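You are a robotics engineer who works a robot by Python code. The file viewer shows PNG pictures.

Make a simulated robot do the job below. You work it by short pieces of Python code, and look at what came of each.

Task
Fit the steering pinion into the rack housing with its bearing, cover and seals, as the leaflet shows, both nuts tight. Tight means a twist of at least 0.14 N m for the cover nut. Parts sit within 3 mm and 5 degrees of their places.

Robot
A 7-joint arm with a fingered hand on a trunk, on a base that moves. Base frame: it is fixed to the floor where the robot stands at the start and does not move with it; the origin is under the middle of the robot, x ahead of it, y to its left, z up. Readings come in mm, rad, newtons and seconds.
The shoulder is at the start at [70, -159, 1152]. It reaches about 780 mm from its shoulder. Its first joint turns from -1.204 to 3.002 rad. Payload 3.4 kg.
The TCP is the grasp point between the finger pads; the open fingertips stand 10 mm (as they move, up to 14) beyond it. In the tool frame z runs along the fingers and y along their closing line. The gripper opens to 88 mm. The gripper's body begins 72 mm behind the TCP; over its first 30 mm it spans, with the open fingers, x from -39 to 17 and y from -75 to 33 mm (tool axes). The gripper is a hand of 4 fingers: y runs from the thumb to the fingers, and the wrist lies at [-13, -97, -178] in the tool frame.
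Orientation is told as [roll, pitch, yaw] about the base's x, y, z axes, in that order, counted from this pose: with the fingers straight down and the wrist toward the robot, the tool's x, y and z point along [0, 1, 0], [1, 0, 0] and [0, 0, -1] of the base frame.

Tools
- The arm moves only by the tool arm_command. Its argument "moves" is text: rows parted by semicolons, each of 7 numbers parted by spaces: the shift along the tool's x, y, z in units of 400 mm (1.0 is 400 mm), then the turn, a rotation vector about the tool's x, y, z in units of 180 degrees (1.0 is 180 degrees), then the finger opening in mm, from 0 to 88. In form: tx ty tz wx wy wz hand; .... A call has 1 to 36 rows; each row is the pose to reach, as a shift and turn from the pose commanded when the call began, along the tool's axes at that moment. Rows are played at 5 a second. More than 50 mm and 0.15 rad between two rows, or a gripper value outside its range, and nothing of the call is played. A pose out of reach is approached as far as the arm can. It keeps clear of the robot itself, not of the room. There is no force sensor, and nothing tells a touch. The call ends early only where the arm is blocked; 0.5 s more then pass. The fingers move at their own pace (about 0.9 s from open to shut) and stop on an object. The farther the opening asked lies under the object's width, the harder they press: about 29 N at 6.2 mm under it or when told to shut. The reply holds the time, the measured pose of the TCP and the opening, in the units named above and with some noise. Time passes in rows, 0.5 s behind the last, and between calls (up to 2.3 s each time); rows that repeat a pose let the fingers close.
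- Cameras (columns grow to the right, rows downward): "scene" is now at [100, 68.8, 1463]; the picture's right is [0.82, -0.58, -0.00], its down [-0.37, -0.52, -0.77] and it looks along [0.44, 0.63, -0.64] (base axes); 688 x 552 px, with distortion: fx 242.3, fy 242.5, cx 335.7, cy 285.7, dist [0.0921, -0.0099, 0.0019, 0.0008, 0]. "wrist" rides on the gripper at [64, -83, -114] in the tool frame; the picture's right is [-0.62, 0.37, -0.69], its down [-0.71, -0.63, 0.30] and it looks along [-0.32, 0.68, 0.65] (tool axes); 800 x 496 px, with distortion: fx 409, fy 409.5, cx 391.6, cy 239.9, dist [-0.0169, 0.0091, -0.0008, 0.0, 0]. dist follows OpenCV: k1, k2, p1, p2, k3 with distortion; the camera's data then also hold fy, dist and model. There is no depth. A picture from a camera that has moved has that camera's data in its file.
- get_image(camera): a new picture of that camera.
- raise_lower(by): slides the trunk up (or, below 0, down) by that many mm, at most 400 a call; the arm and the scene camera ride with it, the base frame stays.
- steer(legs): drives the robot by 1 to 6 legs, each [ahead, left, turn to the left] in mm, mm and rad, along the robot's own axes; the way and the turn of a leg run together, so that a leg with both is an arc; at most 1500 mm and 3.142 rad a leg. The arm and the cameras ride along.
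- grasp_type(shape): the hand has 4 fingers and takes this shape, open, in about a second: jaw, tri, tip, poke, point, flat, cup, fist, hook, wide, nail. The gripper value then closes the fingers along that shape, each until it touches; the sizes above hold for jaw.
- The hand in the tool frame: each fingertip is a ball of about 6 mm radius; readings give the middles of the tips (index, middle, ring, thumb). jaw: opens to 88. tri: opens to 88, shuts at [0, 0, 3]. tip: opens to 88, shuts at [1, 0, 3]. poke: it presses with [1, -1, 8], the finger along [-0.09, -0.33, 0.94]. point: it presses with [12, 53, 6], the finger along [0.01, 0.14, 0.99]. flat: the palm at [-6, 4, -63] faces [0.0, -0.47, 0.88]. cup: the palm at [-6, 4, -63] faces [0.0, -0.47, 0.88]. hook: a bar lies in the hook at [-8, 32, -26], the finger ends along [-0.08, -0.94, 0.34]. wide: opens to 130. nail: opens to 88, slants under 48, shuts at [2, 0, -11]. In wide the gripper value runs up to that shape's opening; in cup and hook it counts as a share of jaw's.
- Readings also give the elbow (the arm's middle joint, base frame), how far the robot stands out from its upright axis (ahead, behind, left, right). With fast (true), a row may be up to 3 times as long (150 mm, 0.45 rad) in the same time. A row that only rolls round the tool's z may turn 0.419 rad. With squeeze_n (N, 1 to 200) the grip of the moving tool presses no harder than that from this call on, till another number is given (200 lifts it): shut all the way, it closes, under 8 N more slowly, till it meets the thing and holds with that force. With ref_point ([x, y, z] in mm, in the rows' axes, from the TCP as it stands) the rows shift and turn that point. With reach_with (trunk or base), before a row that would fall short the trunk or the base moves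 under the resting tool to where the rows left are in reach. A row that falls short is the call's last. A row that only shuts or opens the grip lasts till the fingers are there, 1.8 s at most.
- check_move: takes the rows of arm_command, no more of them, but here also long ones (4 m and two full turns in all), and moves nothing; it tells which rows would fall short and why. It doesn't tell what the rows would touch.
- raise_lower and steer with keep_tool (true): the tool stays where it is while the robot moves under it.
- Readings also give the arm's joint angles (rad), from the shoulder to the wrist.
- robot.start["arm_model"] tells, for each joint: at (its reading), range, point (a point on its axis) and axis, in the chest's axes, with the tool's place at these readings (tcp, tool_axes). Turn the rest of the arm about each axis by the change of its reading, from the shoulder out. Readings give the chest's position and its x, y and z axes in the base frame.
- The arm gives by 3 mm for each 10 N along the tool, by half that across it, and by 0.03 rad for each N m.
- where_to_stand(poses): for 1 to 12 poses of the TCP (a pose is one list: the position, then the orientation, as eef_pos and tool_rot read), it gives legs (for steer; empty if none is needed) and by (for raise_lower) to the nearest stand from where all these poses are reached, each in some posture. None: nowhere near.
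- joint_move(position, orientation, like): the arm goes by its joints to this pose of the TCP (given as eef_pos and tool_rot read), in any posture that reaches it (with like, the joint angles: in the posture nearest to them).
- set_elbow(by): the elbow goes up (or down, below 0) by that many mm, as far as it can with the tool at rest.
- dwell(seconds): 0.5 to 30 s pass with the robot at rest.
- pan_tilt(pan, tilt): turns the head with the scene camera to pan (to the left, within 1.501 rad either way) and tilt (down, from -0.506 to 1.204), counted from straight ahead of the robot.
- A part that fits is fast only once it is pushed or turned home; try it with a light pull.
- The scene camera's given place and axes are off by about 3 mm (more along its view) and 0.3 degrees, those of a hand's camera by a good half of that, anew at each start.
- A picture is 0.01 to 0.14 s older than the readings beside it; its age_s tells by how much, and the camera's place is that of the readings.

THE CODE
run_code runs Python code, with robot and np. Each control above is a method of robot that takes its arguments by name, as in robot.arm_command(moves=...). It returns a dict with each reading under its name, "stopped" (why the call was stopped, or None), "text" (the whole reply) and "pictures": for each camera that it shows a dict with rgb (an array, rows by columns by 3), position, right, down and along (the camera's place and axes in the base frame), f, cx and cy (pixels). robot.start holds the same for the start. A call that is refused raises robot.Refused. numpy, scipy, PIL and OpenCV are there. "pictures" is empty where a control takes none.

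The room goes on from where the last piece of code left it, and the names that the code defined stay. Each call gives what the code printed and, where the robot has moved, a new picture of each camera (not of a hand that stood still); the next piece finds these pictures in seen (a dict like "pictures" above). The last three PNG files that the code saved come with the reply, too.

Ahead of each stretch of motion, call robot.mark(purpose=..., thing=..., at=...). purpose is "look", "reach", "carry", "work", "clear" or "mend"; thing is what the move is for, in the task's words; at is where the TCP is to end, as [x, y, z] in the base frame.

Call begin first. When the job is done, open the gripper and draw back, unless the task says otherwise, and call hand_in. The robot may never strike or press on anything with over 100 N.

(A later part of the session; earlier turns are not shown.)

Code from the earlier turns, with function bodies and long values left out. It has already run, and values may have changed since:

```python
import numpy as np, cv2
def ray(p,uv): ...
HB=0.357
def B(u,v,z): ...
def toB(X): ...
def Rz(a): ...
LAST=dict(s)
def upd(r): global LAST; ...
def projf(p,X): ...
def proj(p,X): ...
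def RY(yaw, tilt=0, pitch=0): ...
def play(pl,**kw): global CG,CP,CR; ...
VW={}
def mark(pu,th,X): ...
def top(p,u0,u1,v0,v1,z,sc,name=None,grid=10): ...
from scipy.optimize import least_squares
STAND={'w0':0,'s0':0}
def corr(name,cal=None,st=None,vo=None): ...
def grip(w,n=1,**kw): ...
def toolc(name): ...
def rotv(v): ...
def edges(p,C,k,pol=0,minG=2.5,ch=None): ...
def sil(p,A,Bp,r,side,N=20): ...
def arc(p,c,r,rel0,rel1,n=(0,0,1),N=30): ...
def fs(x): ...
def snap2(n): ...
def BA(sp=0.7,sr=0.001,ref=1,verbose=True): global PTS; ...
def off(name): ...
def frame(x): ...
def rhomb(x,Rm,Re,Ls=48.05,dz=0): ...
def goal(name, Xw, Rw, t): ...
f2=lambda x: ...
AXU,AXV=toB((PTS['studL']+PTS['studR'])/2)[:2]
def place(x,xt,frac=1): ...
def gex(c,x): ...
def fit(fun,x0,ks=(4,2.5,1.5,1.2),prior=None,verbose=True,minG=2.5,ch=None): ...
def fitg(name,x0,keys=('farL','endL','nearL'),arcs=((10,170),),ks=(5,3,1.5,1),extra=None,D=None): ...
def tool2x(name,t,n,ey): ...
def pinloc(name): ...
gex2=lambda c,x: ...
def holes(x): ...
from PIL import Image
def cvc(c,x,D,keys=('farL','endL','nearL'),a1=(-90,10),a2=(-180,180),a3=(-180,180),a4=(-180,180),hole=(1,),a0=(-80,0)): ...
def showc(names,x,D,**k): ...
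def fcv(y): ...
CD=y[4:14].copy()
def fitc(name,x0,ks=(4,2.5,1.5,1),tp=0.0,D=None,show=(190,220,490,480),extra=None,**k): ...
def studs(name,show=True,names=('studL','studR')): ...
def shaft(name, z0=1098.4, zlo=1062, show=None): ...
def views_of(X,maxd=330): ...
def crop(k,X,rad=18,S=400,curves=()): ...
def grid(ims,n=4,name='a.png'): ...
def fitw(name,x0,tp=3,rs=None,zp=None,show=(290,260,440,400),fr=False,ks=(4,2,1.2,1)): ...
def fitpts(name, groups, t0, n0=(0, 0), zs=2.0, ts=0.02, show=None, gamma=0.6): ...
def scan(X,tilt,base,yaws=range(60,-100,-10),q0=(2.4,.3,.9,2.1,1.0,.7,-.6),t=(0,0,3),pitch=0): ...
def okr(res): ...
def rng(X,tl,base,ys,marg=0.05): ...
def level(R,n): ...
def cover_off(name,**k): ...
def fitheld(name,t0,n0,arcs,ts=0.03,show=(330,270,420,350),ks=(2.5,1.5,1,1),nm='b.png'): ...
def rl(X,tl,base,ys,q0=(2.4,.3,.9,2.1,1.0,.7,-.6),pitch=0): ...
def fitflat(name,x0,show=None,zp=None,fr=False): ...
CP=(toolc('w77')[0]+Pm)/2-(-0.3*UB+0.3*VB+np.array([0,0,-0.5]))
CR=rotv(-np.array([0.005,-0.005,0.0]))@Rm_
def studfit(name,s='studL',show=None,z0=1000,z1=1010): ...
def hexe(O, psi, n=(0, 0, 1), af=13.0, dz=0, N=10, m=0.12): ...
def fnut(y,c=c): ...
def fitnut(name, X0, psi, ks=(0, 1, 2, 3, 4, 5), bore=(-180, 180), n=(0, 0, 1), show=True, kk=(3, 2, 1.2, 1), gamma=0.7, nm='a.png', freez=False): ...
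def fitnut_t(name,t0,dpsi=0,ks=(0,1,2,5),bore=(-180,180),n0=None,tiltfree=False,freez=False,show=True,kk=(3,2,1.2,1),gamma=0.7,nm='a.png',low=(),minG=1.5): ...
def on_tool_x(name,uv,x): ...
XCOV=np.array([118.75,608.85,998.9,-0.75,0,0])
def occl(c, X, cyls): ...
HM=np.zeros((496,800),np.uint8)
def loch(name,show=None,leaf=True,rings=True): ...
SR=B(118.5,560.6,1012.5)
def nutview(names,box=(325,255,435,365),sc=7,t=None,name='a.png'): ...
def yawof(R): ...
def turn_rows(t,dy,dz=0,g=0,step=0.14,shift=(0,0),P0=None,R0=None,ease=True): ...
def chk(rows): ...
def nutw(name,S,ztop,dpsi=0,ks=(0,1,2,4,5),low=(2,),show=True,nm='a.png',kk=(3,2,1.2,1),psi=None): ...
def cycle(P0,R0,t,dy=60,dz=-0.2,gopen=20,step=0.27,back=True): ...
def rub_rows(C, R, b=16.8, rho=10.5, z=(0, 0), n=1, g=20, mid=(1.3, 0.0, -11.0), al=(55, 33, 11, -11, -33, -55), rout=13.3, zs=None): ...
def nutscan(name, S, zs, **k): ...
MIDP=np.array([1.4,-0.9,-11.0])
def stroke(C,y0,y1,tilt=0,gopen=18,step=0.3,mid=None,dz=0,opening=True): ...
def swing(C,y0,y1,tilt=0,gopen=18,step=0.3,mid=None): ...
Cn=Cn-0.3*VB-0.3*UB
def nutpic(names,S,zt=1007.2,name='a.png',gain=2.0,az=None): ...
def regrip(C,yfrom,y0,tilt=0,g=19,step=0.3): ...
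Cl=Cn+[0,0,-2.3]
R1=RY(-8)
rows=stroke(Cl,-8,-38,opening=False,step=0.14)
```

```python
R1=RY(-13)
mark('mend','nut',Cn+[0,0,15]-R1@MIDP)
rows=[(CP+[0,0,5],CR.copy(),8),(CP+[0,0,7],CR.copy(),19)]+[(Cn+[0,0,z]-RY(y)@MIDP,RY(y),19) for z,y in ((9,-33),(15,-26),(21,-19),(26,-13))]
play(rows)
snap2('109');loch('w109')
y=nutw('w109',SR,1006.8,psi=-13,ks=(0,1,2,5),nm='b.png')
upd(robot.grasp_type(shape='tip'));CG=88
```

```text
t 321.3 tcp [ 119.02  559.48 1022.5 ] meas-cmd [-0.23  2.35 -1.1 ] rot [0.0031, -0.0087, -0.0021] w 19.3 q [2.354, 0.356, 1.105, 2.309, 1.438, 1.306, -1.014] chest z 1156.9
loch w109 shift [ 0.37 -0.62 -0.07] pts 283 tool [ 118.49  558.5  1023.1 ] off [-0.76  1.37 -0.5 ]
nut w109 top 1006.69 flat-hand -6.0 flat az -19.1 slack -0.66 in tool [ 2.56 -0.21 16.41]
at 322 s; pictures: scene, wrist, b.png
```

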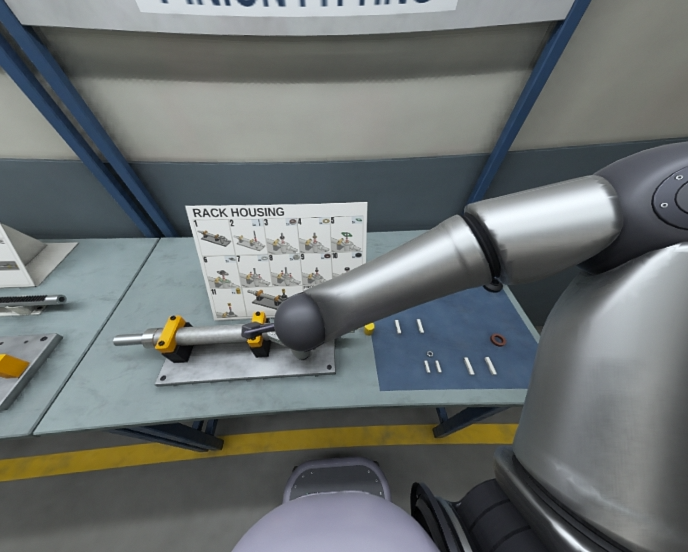

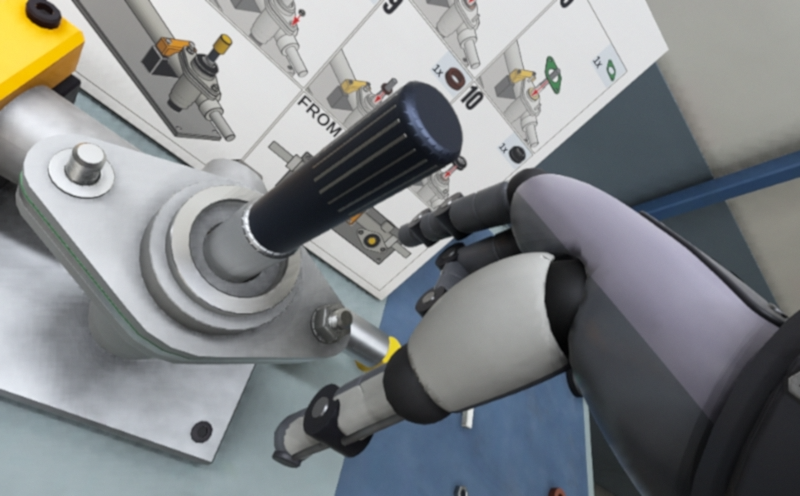

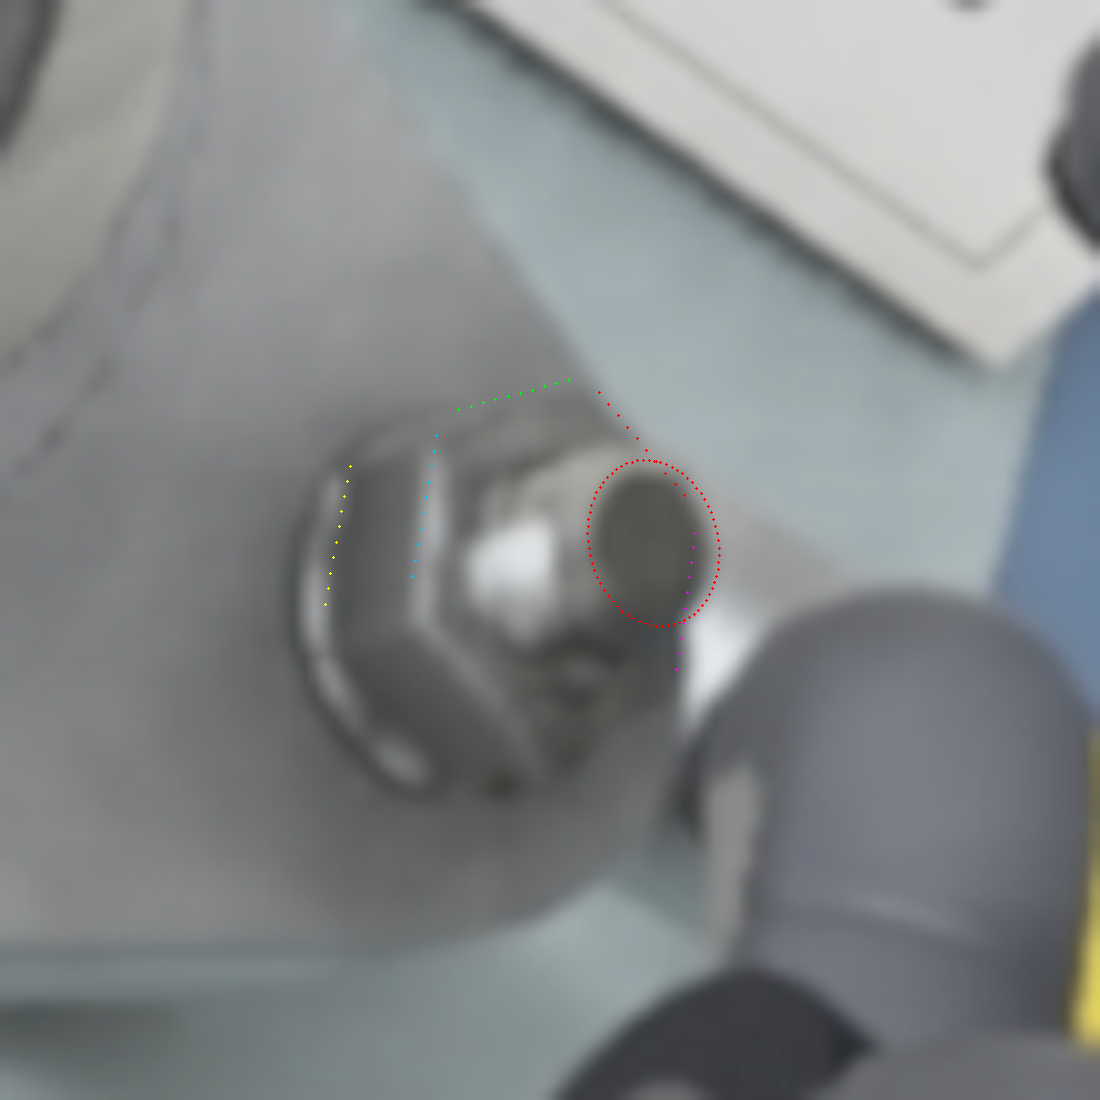

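```python
snap2('110');loch('w110')
y110=nutw('w110',SR,1006.7,psi=-16,ks=(2,3,4),low=(2,3),nm='b.png')
MT=np.array([0.1,-0.2,2.8]);R1=RY(-15)
Ct=B(118.5+0.4,560.6-0.3-1.5,1005.2+0.7)
mark('work','nut',Ct-R1@MT)
rows=[(Ct+[0,0,z]-R1@MT,R1,g) for z,g in ((14,40),(12,24),(8,20),(4,20),(1,20),(-0.5,20),(-0.5,20))]
play(rows)
print(LAST['fingertips'])
snap2('111');loch('w111');P,R=toolc('w111');print('nut top in tool',R.T@(np.r_[SR[:2],1006.7]-P))
grip(0,squeeze_n=12)
print(LAST['fingertips'])
snap2('112');loch('w112')
nutpic(['w111','w112'],SR,zt=1006.7)
```

```text
loch w110 shift [ 0.35 -0.61 -0.11] pts 283 tool [ 118.48  558.98 1023.28] off [-0.78  1.85 -0.32]
nut w110 top 1006.04 flat-hand -4.7 flat az -17.5 slack -0.04 in tool [ 1.58 -0.45 17.24]
t 324.4 tcp [ 119.2   561.66 1007.1 ] meas-cmd [ 0.13  3.01 -1.1 ] rot [0.0026, -0.0058, -0.0002] w 17.7 q [2.325, 0.312, 1.082, 2.3, 1.412, 1.306, -0.944] chest z 1156.9
[[0.3, 16.7, 2.9], [-6.7, -2.6, -39.4], [-21.5, -6.0, -46.7], [0.4, -16.7, 2.0]]
loch w111 shift [ 0.31 -0.31  0.03] pts 272 tool [ 118.39  561.25 1007.34] off [-0.68  2.6  -0.86]
nut top in tool [-0.6   0.27  0.64]
t 325.6 tcp [ 118.07  560.37 1010.9 ] meas-cmd [-0.99  1.72  2.7 ] rot [0.006, -0.0105, 0.0018] w 5.1 q [2.33, 0.316, 1.087, 2.3, 1.417, 1.307, -0.949] chest z 1156.9
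[[1.0, 4.8, 2.1], [-7.4, -3.1, -44.3], [-21.2, -5.5, -51.3], [-0.3, -4.9, 1.0]]
loch w112 shift [ 0.36 -0.5   0.14] pts 276 tool [ 118.22  561.24 1010.91] off [-0.84  2.58  2.71]
at 326 s; pictures: scene, wrist, b.png, a.png
```

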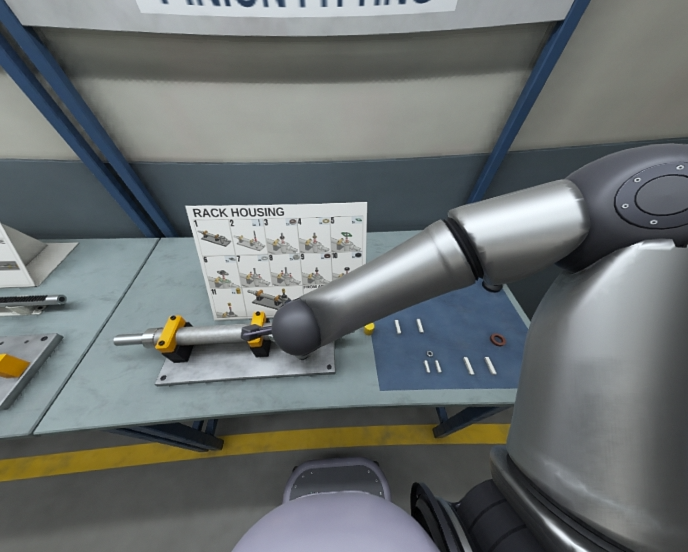

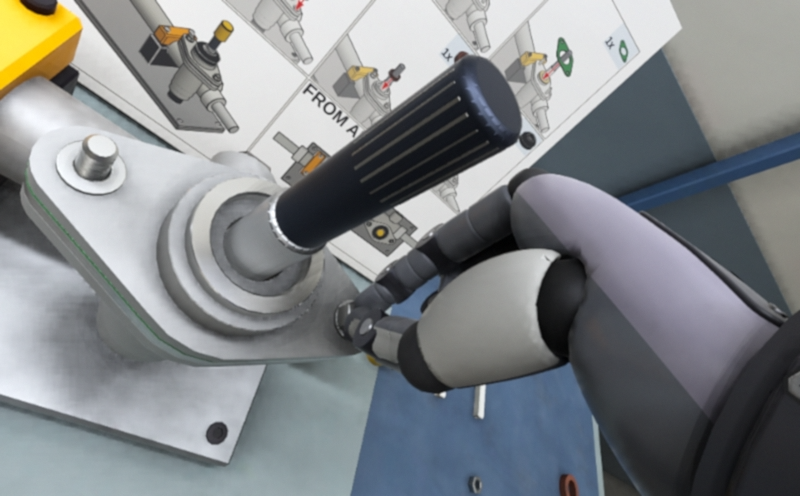

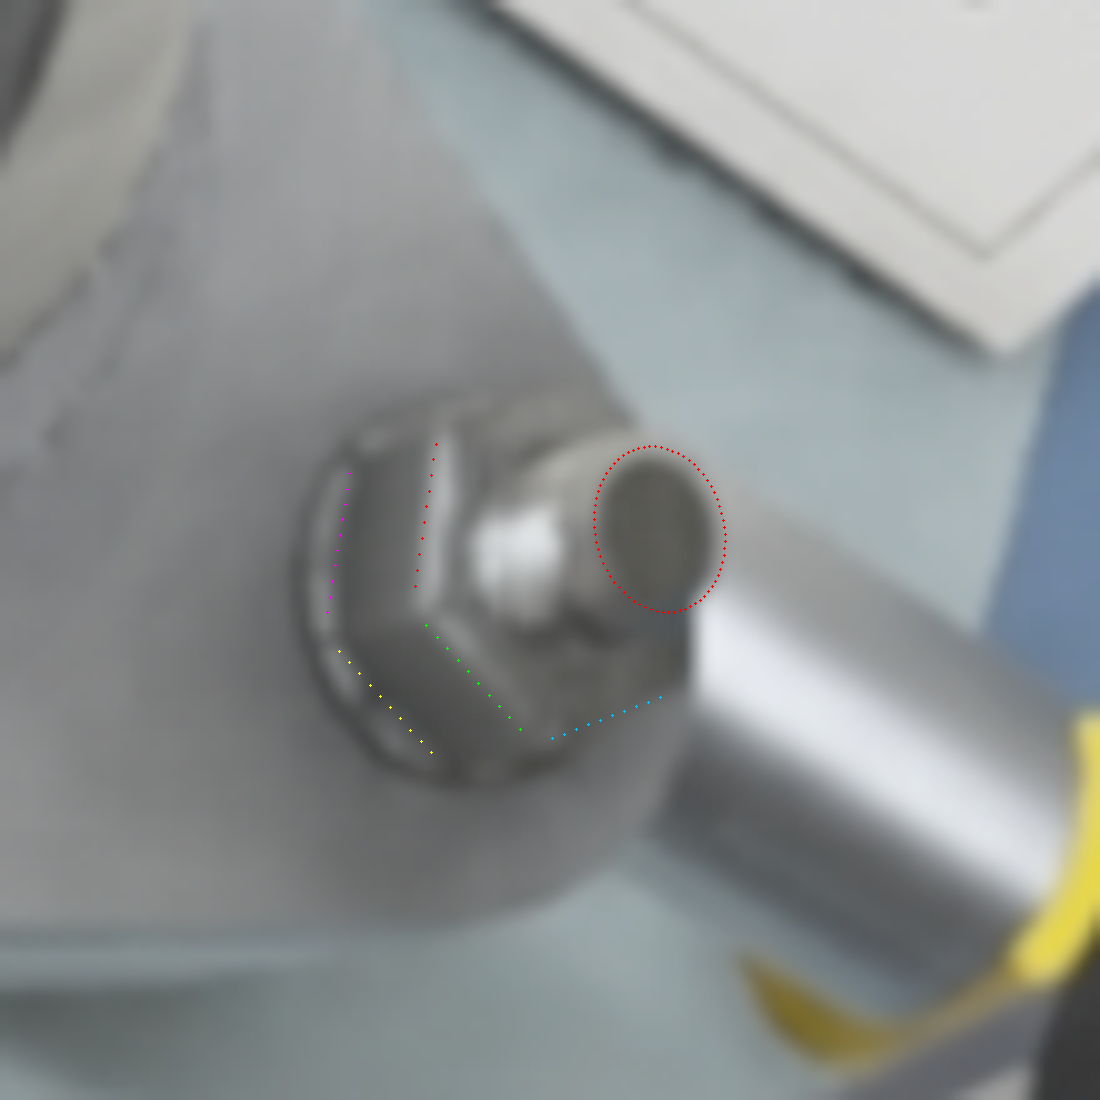

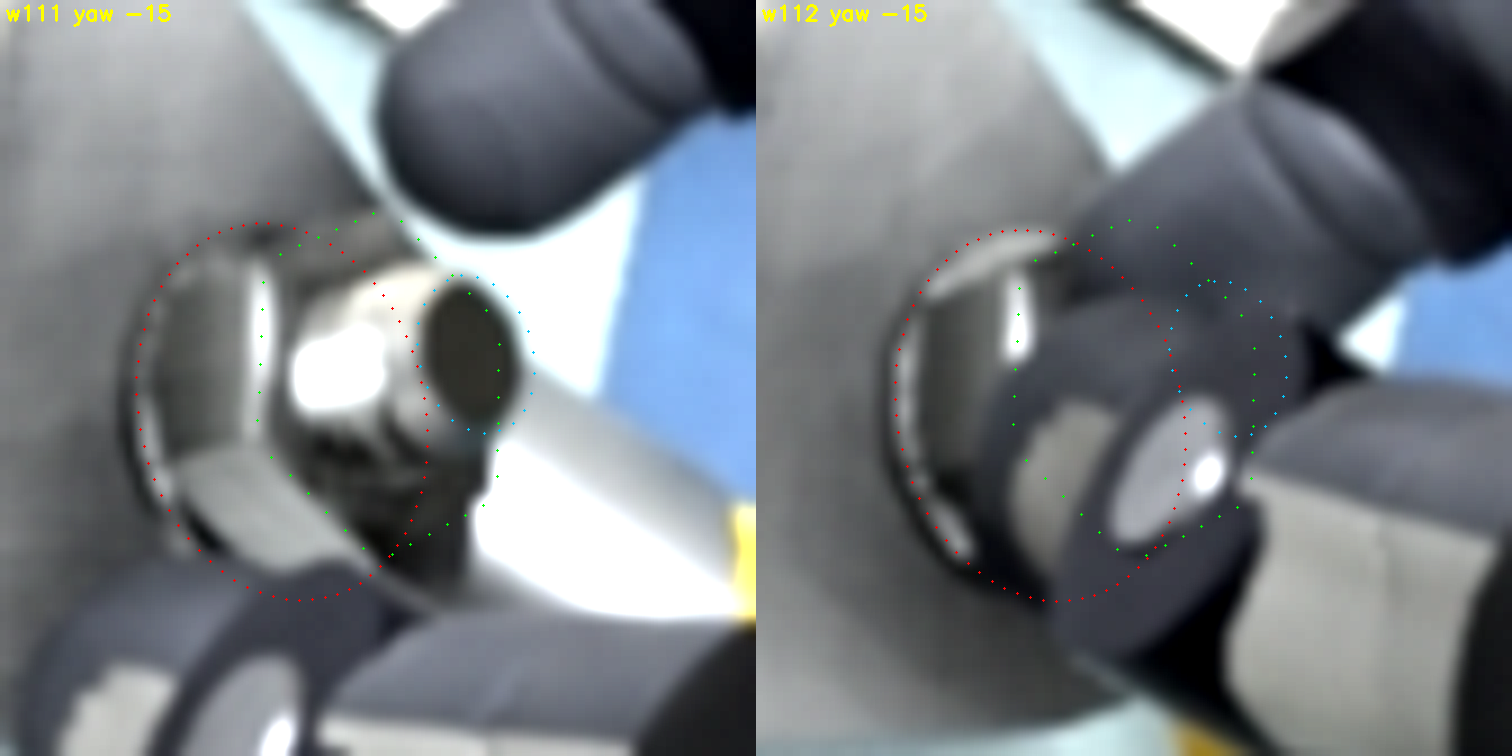

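```python
LP=np.array([PTS[k] for k in PTS if k[0]=='L' and k[1:].isdigit()]);LC=LP.mean(0);LN=np.linalg.svd(LP-LC)[2][2]
def surf(c,uv):
    # 3D point for a pixel: leaflet, cover plate, base plate, bench or mat (None where unsure)
    o,d=ray(c,uv);cand=[]
    X=o+d*((LC-o)@LN)/(d@LN);b=toB(X)
    if (X-o)@d>0 and 445<b[1]<850 and 872<b[2]<1122: cand.append(X)
    if d[2]<0:
        X=o+d*(861-o[2])/d[2];b=toB(X)
        if 0<b[0]<590 and 0<b[1]<1100: cand.append(X)
    if not cand: return None
    return min(cand,key=lambda X:np.linalg.norm(X-o))
def relpose(a,b,show=False):
    ca=corr(a);g=[cv2.cvtColor(VW[k]['rgb'],cv2.COLOR_RGB2GRAY) for k in (a,b)]
    m=(1-cv2.dilate(HM,np.ones((25,25),np.uint8)))*255
    p=cv2.goodFeaturesToTrack(g[0],600,0.01,5,mask=m.astype(np.uint8))
    q,st,_=cv2.calcOpticalFlowPyrLK(g[0],g[1],p,None,winSize=(13,13),maxLevel=3,criteria=(3,50,0.001));X=[];U=[]
    cy=[(AXU,AXV,16,1000,1104),(AXU,AXV,66,900,1016),(160,609,25,880,985),(119,709,45,861,968)]
    for p_,q_,s in zip(p[:,0],q[:,0],st[:,0]):
        x=surf(ca,p_)
        if s and x is not None: X.append(x);U.append(q_)
    X=np.array(X);U=np.array(U);k=~occl(ca,X,cy);X=X[k];U=U[k]
    # near points: cover edges
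    O,ex_,ey_,n=frame(XCOV);o=rhomb(XCOV,CD[0],CD[1]);cs=[o[k] for k in ('farL','endL','nearL','near','nearR')]+[arc(ca,O,CD[3],-60,60,N=40),arc(ca,O+n*CD[4],CD[3],-70,60,N=40),arc(ca,O+n*CD[6],CD[7],-110,70,N=50)]
    cs+=[sil(ca,B(AXU,AXV,1042),B(AXU,AXV,1092),8.75,s,N=30) for s in (1,-1)]
    P0,R0=toolc(a)
    def cam(y):
        Q=rotv(y[3:]/1000);c=dict(ca);c.pop('_R',None);c['position']=P0+y[:3]+Q@(ca['position']-P0)
        for k in ('right','down','along'): c[k]=Q@ca[k]
        c['rgb']=VW[b]['rgb'];return c
    f1=lambda y:(projf(cam(y),X)-U).ravel()
    y=least_squares(lambda y:np.r_[f1(y),y*0.02],np.zeros(6),loss='cauchy',f_scale=0.3).x
    Ea=[edges(ca,k,2.0,0,3,None) for k in cs];ra=[((projf(ca,k)-e)*n_).sum(1) for k,(e,n_,ok) in zip(cs,Ea)]
    for kk in (3,1.5,1.5):
        Eb=[edges(cam(y),k,kk,0,3,None) for k in cs]
        f2=lambda y:np.concatenate([((((projf(cam(y),k)-e)*n_).sum(1))-r0)[ok&A[2]] for k,(e,n_,ok),r0,A in zip(cs,Eb,ra,Ea)])
        o=least_squares(lambda y:np.r_[f1(y),f2(y)],y,loss='cauchy',f_scale=0.2);y=o.x
    sd=0.2*np.sqrt(np.diag(np.linalg.inv(o.jac.T@o.jac)))
    print(a,'->',b,'n',len(X),'shift(u,v,z)',(Rz(-HB)@y[:3]).round(2),'turn mrad (u,v,z)',(Rz(-HB)@y[3:]).round(2),'sd',sd[3:].round(2),'med',np.median(abs(o.fun)).round(2))
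    return y
relpose('w109','w110');relpose('w111','w112');relpose('w106','w107');
```

```text
w109 -> w110 n 192 shift(u,v,z) [0.16 0.07 0.28] turn mrad (u,v,z) [1.62 1.02 5.28] sd [0.15 0.18 0.08] med 0.12
w111 -> w112 n 107 shift(u,v,z) [-0.1   0.19  3.24] turn mrad (u,v,z) [ 0.29 -4.02 -0.38] sd [0.14 0.29 0.14] med 0.16
w106 -> w107 n 50 shift(u,v,z) [-0.01  0.06 -4.36] turn mrad (u,v,z) [-0.32 -1.41  2.  ] sd [0.29 0.54 0.15] med 0.13
at 326 s; pictures: none, as the robot has not moved
```

```python
import inspect
for k,p in VW.items():
    print(k,STAND.get(k),toB(p['position']).round(0), (Rz(-HB)@np.array(p['along'])).round(2), end=' | ')
print()
import os
print([f for f in os.listdir('.') if not f[0] in 'ws' or len(f)>9])
```

```text
3 -0.71] | s30 3 [ -56.  423. 1366.] [ 0.62  0.04 -0.78] | w31 3 [ 337.  300. 1050.] [ 0.48 -0.58 -0.66] | s31 3 [ -55.  421. 1366.] [ 0.62  0.04 -0.78] | w32 3 [354. 288. 995.] [ 0.48 -0.58 -0.66] | s32 3 [ -55.  421. 1366.] [ 0.62  0.04 -0.78] | w33 3 [355. 286. 972.] [ 0.48 -0.58 -0.65] | s33 3 [ -55.  421. 1366.] [ 0.62  0.04 -0.78] | w34 3 [355. 287. 972.] [ 0.48 -0.58 -0.66] | s34 3 [ -56.  422. 1366.] [ 0.62  0.04 -0.78] | w35 3 [354. 287. 971.] [ 0.48 -0.58 -0.65] | s35 3 [ -55.  422. 1366.] [ 0.62  0.04 -0.78] | w36 3 [354. 286. 999.] [ 0.48 -0.58 -0.65] | s36 3 [ -55.  421. 1366.] [ 0.62  0.04 -0.78] | w37 3 [ 100.  672. 1234.] [ 0.35 -0.63 -0.7 ] | s37 3 [ -55.  423. 1367.] [ 0.62  0.04 -0.78] | w38 3 [  62.  669. 1215.] [ 0.5  -0.46 -0.73] | s38 3 [ -56.  423. 1367.] [ 0.62  0.04 -0.78] | w39 3 [  58.  664. 1144.] [ 0.53 -0.43 -0.73] | s39 3 [ -56.  423. 1366.] [ 0.62  0.04 -0.78] | w40 3 [  32.  636. 1202.] [ 0.53 -0.43 -0.73] | s40 3 [ -56.  423. 1366.] [ 0.62  0.04 -0.78] | w41 4 [ -66.  664. 1287.] [ 0.51 -0.46 -0.73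] | s41 4 [-166.  457. 1451.] [ 0.62  0.01 -0.78] | w42 4 [ 109.  324. 1045.] [ 0.69  0.02 -0.72] | s42 4 [-165.  455. 1451.] [ 0.62  0.01 -0.78] | w43 4 [ 108.  324. 1003.] [ 0.68  0.01 -0.73] | s43 4 [-165.  455. 1451.] [ 0.62  0.01 -0.78] | w44 4 [ 107.  322. 1003.] [ 0.69  0.01 -0.73] | s44 4 [-165.  455. 1451.] [ 0.62  0.01 -0.78] | w45 4 [ 107.  322. 1048.] [ 0.68  0.01 -0.73] | s45 4 [-165.  455. 1452.] [ 0.62  0.01 -0.78] | w46 4 [  40.  620. 1258.] [ 0.64 -0.04 -0.76] | s46 4 [-165.  456. 1452.] [ 0.62  0.01 -0.78] | w47 4 [  43.  614. 1153.] [ 0.65 -0.01 -0.76] | s47 4 [-165.  457. 1451.] [ 0.62  0.01 -0.78] | w48 4 [  40.  613. 1149.] [ 0.65 -0.01 -0.76] | s48 4 [-165.  457. 1451.] [ 0.62  0.01 -0.78] | w49 4 [  40.  613. 1140.] [ 0.65 -0.01 -0.76] | s49 4 [-165.  457. 1451.] [ 0.62  0.01 -0.78] | w50 4 [  41.  613. 1132.] [ 0.66 -0.01 -0.75] | s50 4 [-166.  456. 1451.] [ 0.62  0.01 -0.78] | w51 4 [  40.  572. 1192.] [ 0.65 -0.01 -0.76] | s51 4 [-165.  456. 1451.] [ 0.62  0.01 -0.78] | w52 4 [  40.  572. 1192.] [ 0.65 -0.01 -0.76] | s52 4 [-165.  456. 1451.] [ 0.62  0.01 -0.78] | w53 4 [ 204.  321. 1050.] [ 0.69  0.02 -0.72] | s53 4 [-165.  455. 1451.] [ 0.62  0.01 -0.78] | w54 4 [ 200.  321. 1017.] [ 0.69  0.02 -0.73] | s54 4 [-165.  455. 1451.] [ 0.62  0.01 -0.78] | w55 4 [ 200.  321. 1018.] [ 0.69  0.02 -0.72] | s55 4 [-165.  455. 1451.] [ 0.62  0.01 -0.78] | w56 4 [ 200.  319. 1053.] [ 0.69  0.02 -0.72] | s56 4 [-165.  455. 1449.] [ 0.62  0.01 -0.78] | w57 4 [  36.  614. 1262.] [ 0.68 -0.02 -0.73] | s57 4 [-165.  457. 1451.] [ 0.62  0.01 -0.78] | w58 4 [  33.  603. 1187.] [ 0.7   0.06 -0.71] | s58 4 [-165.  457. 1451.] [ 0.62  0.01 -0.78] | w59 4 [  32.  602. 1166.] [ 0.7   0.06 -0.71] | s59 4 [-165.  457. 1451.] [ 0.62  0.01 -0.78] | w60 4 [  31.  603. 1151.]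 [ 0.7   0.06 -0.71] | s60 4 [-165.  457. 1451.] [ 0.62  0.01 -0.78] | w61 4 [  39.  597. 1150.] [ 0.71  0.05 -0.7 ] | s61 4 [-161.  454. 1451.] [ 0.62  0.01 -0.79] | w62 4 [  39.  597. 1150.] [ 0.71  0.05 -0.7 ] | s62 4 [-161.  454. 1451.] [ 0.62  0.01 -0.79] | w63 4 [  38.  556. 1193.] [ 0.71  0.06 -0.7 ] | s63 4 [-165.  456. 1451.] [ 0.62  0.01 -0.78] | w64 4 [ 29. 405. 995.] [ 0.69 -0.32 -0.65] | s64 4 [-165.  456. 1452.] [ 0.62  0.01 -0.78] | w65 4 [ 28. 405. 970.] [ 0.69 -0.32 -0.65] | s65 4 [-165.  456. 1452.] [ 0.62  0.01 -0.78] | w66 4 [ 28. 405. 970.] [ 0.69 -0.32 -0.65] | s66 4 [-166.  456. 1452.] [ 0.62  0.01 -0.78] | w67 4 [ 27. 406. 992.] [ 0.69 -0.32 -0.65] | s67 4 [-166.  456. 1452.] [ 0.62  0.01 -0.78] | w68 4 [  30.  618. 1129.] [ 0.72 -0.28 -0.64] | s68 4 [-165.  457. 1452.] [ 0.62  0.01 -0.78] | w69 4 [  33.  617. 1122.] [ 0.72 -0.28 -0.64] | s69 4 [-165.  457. 1452.] [ 0.62  0.01 -0.78] | w70 4 [  33.  617. 1108.] [ 0.72 -0.28 -0.64] | s70 4 [-165.  457. 1452.] [ 0.62  0.01 -0.78] | w71 4 [  31.  614. 1130.] [ 0.72 -0.28 -0.64] | s71 4 [-166.  457. 1452.] [ 0.62  0.01 -0.78] | w72 5 [ 410.  354. 1065.] [ 0.58 -0.49 -0.65] | s72 5 [ -47.  441. 1451.] [ 0.62  0.06 -0.78] | w73 5 [487. 364. 996.] [ 0.58 -0.49 -0.65] | s73 5 [ -48.  442. 1452.] [ 0.62  0.06 -0.78] | w74 5 [487. 362. 970.] [ 0.58 -0.49 -0.65] | s74 5 [ -48.  442. 1452.] [ 0.62  0.06 -0.78] | w75 5 [488. 362. 970.] [ 0.58 -0.49 -0.65] | s75 5 [ -49.  442. 1452.] [ 0.62  0.06 -0.78] | w76 5 [489. 364. 992.] [ 0.58 -0.49 -0.65] | s76 5 [ -48.  442. 1452.] [ 0.62  0.06 -0.78] | w77 6 [ 103.  498. 1220.] [ 0.69 -0.36 -0.63] | s77 6 [-133.  534. 1451.] [ 0.62 -0.03 -0.78] | w78 6 [  35.  735. 1130.] [ 0.69 -0.4  -0.6 ] | s78 6 [-135.  539. 1452.] [ 0.62 -0.03 -0.78] | w79 6 [  38.  730. 1116.]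 [ 0.69 -0.39 -0.61] | s79 6 [-135.  539. 1452.] [ 0.62 -0.03 -0.78] | w80 6 [  38.  731. 1106.] [ 0.69 -0.39 -0.61] | s80 6 [-135.  539. 1452.] [ 0.62 -0.03 -0.78] | w81 6 [  35.  735. 1132.] [ 0.69 -0.39 -0.61] | s81 6 [-135.  539. 1452.] [ 0.62 -0.03 -0.78] | w82 6 [ 155.  174. 1023.] [ 0.46 -0.54 -0.7 ] | s82 6 [-136.  536. 1451.] [ 0.62 -0.03 -0.78] | w83 6 [ 217.  181. 1001.] [ 0.09 -0.7  -0.71] | s83 6 [-135.  536. 1451.] [ 0.62 -0.03 -0.78] | w84 6 [214. 181. 996.] [ 0.1  -0.7  -0.71] | s84 6 [-136.  536. 1451.] [ 0.62 -0.03 -0.78] | w85 6 [213. 182. 999.] [ 0.11 -0.7  -0.71] | s85 6 [-136.  537. 1451.] [ 0.62 -0.03 -0.78] | w86 6 [236. 191. 987.] [-0.02 -0.75 -0.66] | s86 6 [-135.  536. 1451.] [ 0.62 -0.03 -0.78] | w87 6 [229. 192. 973.] [ 0.02 -0.76 -0.65] | s87 6 [-135.  536. 1451.] [ 0.62 -0.03 -0.78] | w88 6 [229. 195. 970.] [ 0.02 -0.76 -0.65] | s88 6 [-135.  536. 1451.] [ 0.62 -0.03 -0.78] | w89 6 [229. 192. 991.] [ 0.02 -0.76 -0.65] | s89 6 [-135.  536. 1451.] [ 0.62 -0.03 -0.78] | w90 6 [  15.  554. 1134.] [ 0.73  0.2  -0.66] | s90 6 [-135.  538. 1452.] [ 0.62 -0.03 -0.78] | w91 6 [  18.  555. 1123.] [ 0.73  0.2  -0.66] | s91 6 [-135.  538. 1452.] [ 0.62 -0.03 -0.78] | w92 6 [  16.  555. 1121.] [ 0.73  0.2  -0.65] | s92 6 [-135.  538. 1452.] [ 0.62 -0.03 -0.78] | w93 6 [  17.  555. 1117.] [ 0.73  0.2  -0.65] | s93 6 [-135.  538. 1452.] [ 0.62 -0.03 -0.78] | w94 6 [  36.  621. 1115.] [ 0.69 -0.32 -0.65] | s94 6 [-135.  538. 1451.] [ 0.62 -0.03 -0.78] | w95 6 [  19.  581. 1114.] [ 0.76  0.01 -0.65] | s95 6 [-135.  538. 1452.] [ 0.62 -0.03 -0.78] | w96 6 [  17.  581. 1113.] [ 0.76 -0.   -0.65] | s96 6 [-135.  538. 1452.] [ 0.62 -0.03 -0.78] | w97 6 [  28.  626. 1112.] [ 0.71 -0.26 -0.65] | s97 6 [-135.  538. 1452.] [ 0.62 -0.03 -0.78] | w98 6 [  32.  629. 1109.]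 [ 0.71 -0.26 -0.65] | s98 6 [-135.  538. 1451.] [ 0.62 -0.03 -0.78] | w99 6 [  86.  659. 1111.] [ 0.39 -0.65 -0.65] | s99 6 [-135.  538. 1453.] [ 0.62 -0.03 -0.78] | w100 6 [  28.  627. 1112.] [ 0.71 -0.26 -0.65] | s100 6 [-135.  538. 1452.] [ 0.62 -0.03 -0.78] | w101 6 [  28.  628. 1111.] [ 0.72 -0.26 -0.65] | s101 6 [-135.  538. 1451.] [ 0.62 -0.03 -0.78] | w102 6 [  90.  661. 1112.] [ 0.35 -0.67 -0.65] | s102 6 [-135.  538. 1452.] [ 0.62 -0.03 -0.78] | w103 6 [  78.  656. 1112.] [ 0.43 -0.63 -0.65] | s103 6 [-134.  538. 1452.] [ 0.62 -0.03 -0.78] | w104 6 [  38.  626. 1111.] [ 0.68 -0.34 -0.65] | s104 6 [-135.  538. 1452.] [ 0.62 -0.03 -0.78] | w105 6 [  80.  656. 1112.] [ 0.42 -0.63 -0.65] | s105 6 [-136.  538. 1452.] [ 0.62 -0.03 -0.78] | w106 6 [  44.  634. 1114.] [ 0.64 -0.42 -0.65] | s106 6 [-135.  537. 1451.] [ 0.62 -0.03 -0.78] | w107 6 [  45.  634. 1111.] [ 0.64 -0.42 -0.65] | s107 6 [-135.  538. 1452.] [ 0.62 -0.03 -0.78] | w108 6 [  91.  660. 1114.] [ 0.35 -0.68 -0.65] | s108 6 [-136.  538. 1452.] [ 0.62 -0.03 -0.78] | w109 6 [  50.  640. 1138.] [ 0.6  -0.47 -0.65] | s109 6 [-135.  538. 1452.] [ 0.62 -0.03 -0.78] | w110 6 [  51.  640. 1139.] [ 0.6  -0.47 -0.65] | s110 6 [-135.  538. 1452.] [ 0.62 -0.03 -0.78] | w111 6 [  54.  644. 1121.] [ 0.58 -0.49 -0.65] | s111 6 [-135.  538. 1452.] [ 0.62 -0.03 -0.78] | w112 6 [  52.  645. 1126.] [ 0.58 -0.49 -0.65] | s112 6 [-136.  538. 1452.] [ 0.62 -0.03 -0.78] | 
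['now.json', '.link', '.new', 'a.png', '.mark', 'c.png', '.shown', 'printed.txt', 'pics', 'b.png']
at 326 s; pictures: none, as the robot has not moved
```

```python
print(list(VW.keys())[:70])
im=Image.fromarray(VW['s72']['rgb']).resize((1376,1104),Image.BICUBIC);im.save('a.png')
Image.fromarray(VW['w72']['rgb']).resize((1600,992),Image.BICUBIC).save('b.png')
Image.fromarray(VW['w112']['rgb']).resize((1600,992),Image.BICUBIC).save('c.png')
```

```text
['w1', 's1', 'w2', 's2', 'w3', 's3', 'w4', 's4', 'w0', 's0', 'w5', 'w6', 's6', 'w7', 'w8', 's8', 'w9', 'w10', 'w11', 's11', 'w12', 's12', 'w13', 's13', 'w14', 'w15', 'w16', 's16', 'w17', 's17', 'w18', 's18', 'w19', 's19', 'w20', 's20', 'w21', 's21', 'w22', 's22', 'w23', 's23', 'w24', 's24', 'w25', 's25', 'w26', 's26', 'w27', 's27', 'w28', 's28', 'w29', 's29', 'w30', 's30', 'w31', 's31', 'w32', 's32', 'w33', 's33', 'w34', 's34', 'w35', 's35', 'w36', 's36', 'w37', 's37']
at 326 s; pictures: a.png, b.png, c.png
```

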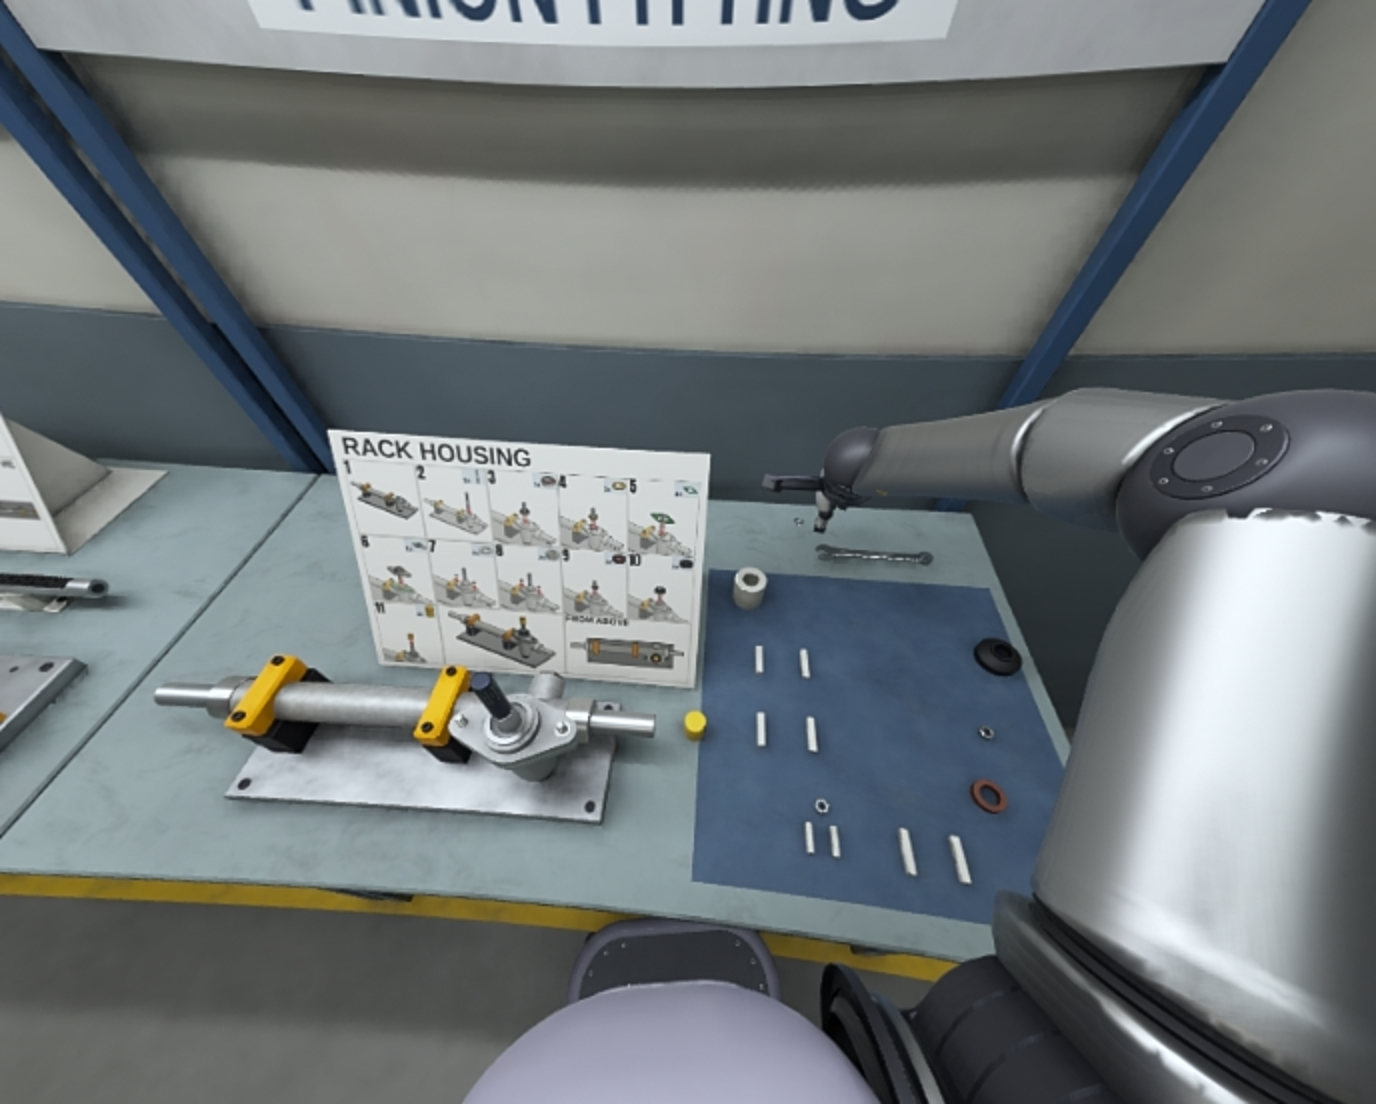

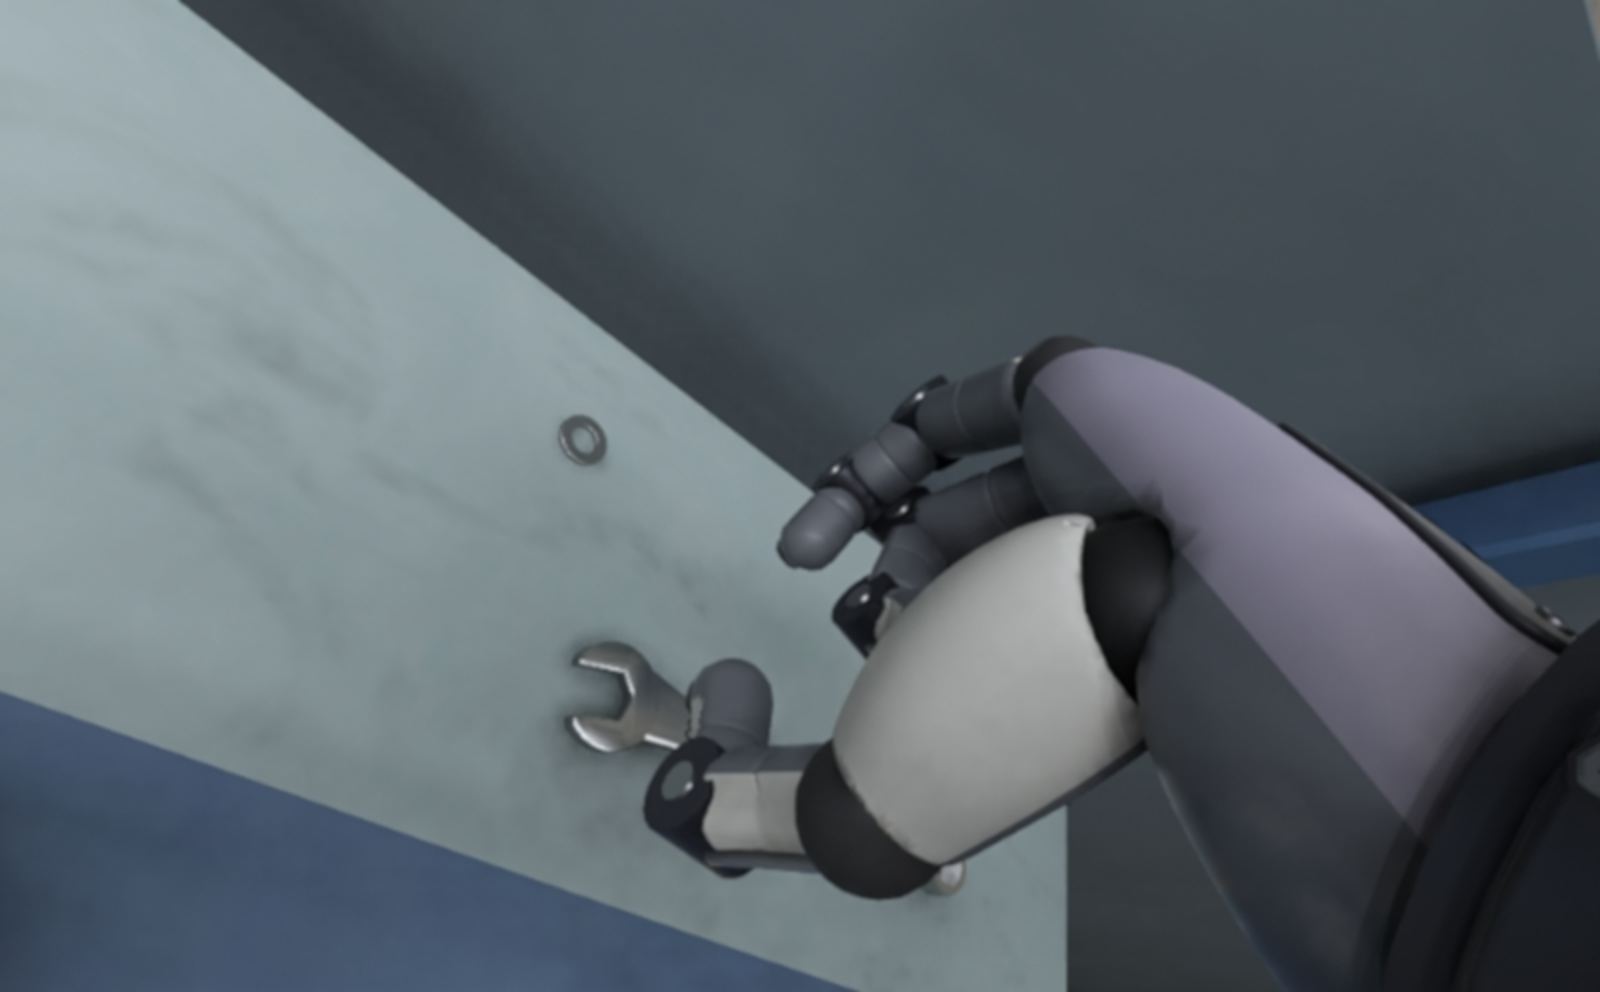

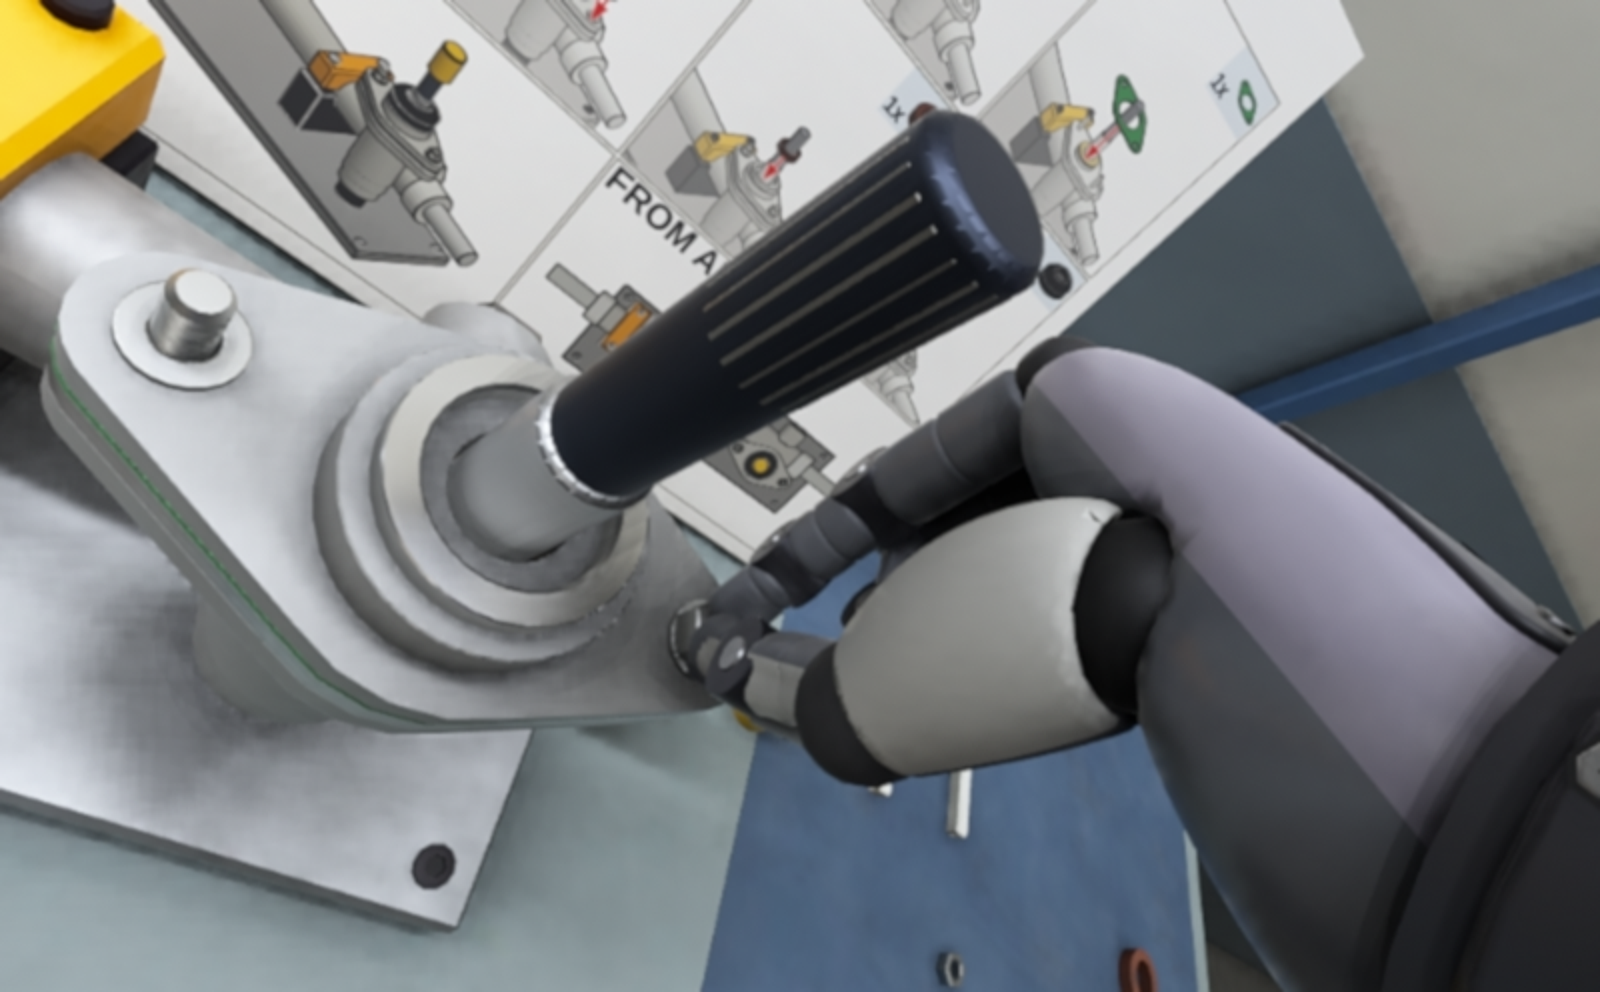

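```python
for n in ['AL','Cn','Cl','MIDP','EXTRA_CYL','CAL']:
    v=globals().get(n); print(n, toB(v) if n in('Cn','Cl') else v)
X=B(100,291,864)
c=[]
for k,p in VW.items():
    if k[0]!='w':continue
    try: q=corr(k)
    except Exception as e: continue
    uv=proj(q,X)[0];d=np.linalg.norm(X-q['position'])
    if 20<uv[0]<780 and 20<uv[1]<476 and (X-q['position'])@q['along']>0 and HM[int(uv[1]),int(uv[0])]==0: c.append((round(d),k))
print(sorted(c)[:14])
ks=[k for d,k in sorted(c)[:6]]
ims=[]
for k in ks:
    im=top(corr(k),50,130,251,331,865,6);cv2.putText(im,k,(400,60),0,0.7,(255,255,0),2);ims.append(im)
grid(ims,3)
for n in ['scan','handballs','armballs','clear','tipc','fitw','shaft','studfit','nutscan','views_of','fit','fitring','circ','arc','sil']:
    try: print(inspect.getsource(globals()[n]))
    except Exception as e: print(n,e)
```

```text
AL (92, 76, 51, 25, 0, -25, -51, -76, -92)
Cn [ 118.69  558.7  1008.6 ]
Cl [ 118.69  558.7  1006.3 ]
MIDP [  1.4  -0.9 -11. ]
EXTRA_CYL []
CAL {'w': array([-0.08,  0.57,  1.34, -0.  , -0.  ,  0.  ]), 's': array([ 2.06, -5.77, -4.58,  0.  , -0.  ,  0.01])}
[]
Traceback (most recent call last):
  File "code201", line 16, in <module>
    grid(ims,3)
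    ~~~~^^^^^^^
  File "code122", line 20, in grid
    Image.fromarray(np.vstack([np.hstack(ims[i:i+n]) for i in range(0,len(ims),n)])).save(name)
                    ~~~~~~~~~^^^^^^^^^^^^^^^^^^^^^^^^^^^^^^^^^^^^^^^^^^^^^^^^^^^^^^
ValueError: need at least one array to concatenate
at 326 s; pictures: none, as the robot has not moved
```

```python
X=B(105,291,864)
c=[]
for k,p in VW.items():
    try: q=corr(k)
    except Exception as e: continue
    uv=proj(q,X)[0];d=np.linalg.norm(X-q['position'])
    if k[0]=='w' and 5<uv[0]<795 and 5<uv[1]<492 and (X-q['position'])@q['along']>0: c.append((round(d),k,int(HM[int(uv[1]),int(uv[0])])))
print(sorted(c)[:24])
ks=['w112','w111','w109','w108','s72','s112']
ims=[]
for k in ks:
    im=top(corr(k),50,130,251,331,865,6);cv2.putText(im,k,(400,60),0,0.7,(255,255,0),2);ims.append(im)
grid(ims,3)
```

```text
[(172, 'w65', 1), (172, 'w66', 1), (187, 'w67', 1), (188, 'w64', 1), (439, 'w111', 0), (441, 'w103', 1), (441, 'w105', 1), (441, 'w112', 0), (442, 'w99', 1), (444, 'w102', 1), (446, 'w108', 1), (451, 'w25', 1), (455, 'w26', 1), (456, 'w29', 1), (457, 'w28', 1), (462, 'w27', 1), (468, 'w39', 1), (479, 'w24', 1), (485, 'w30', 1), (487, 'w40', 1), (513, 'w22', 1), (516, 'w38', 1), (523, 'w23', 1), (529, 'w37', 1)]
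at 326 s; pictures: a.png
```

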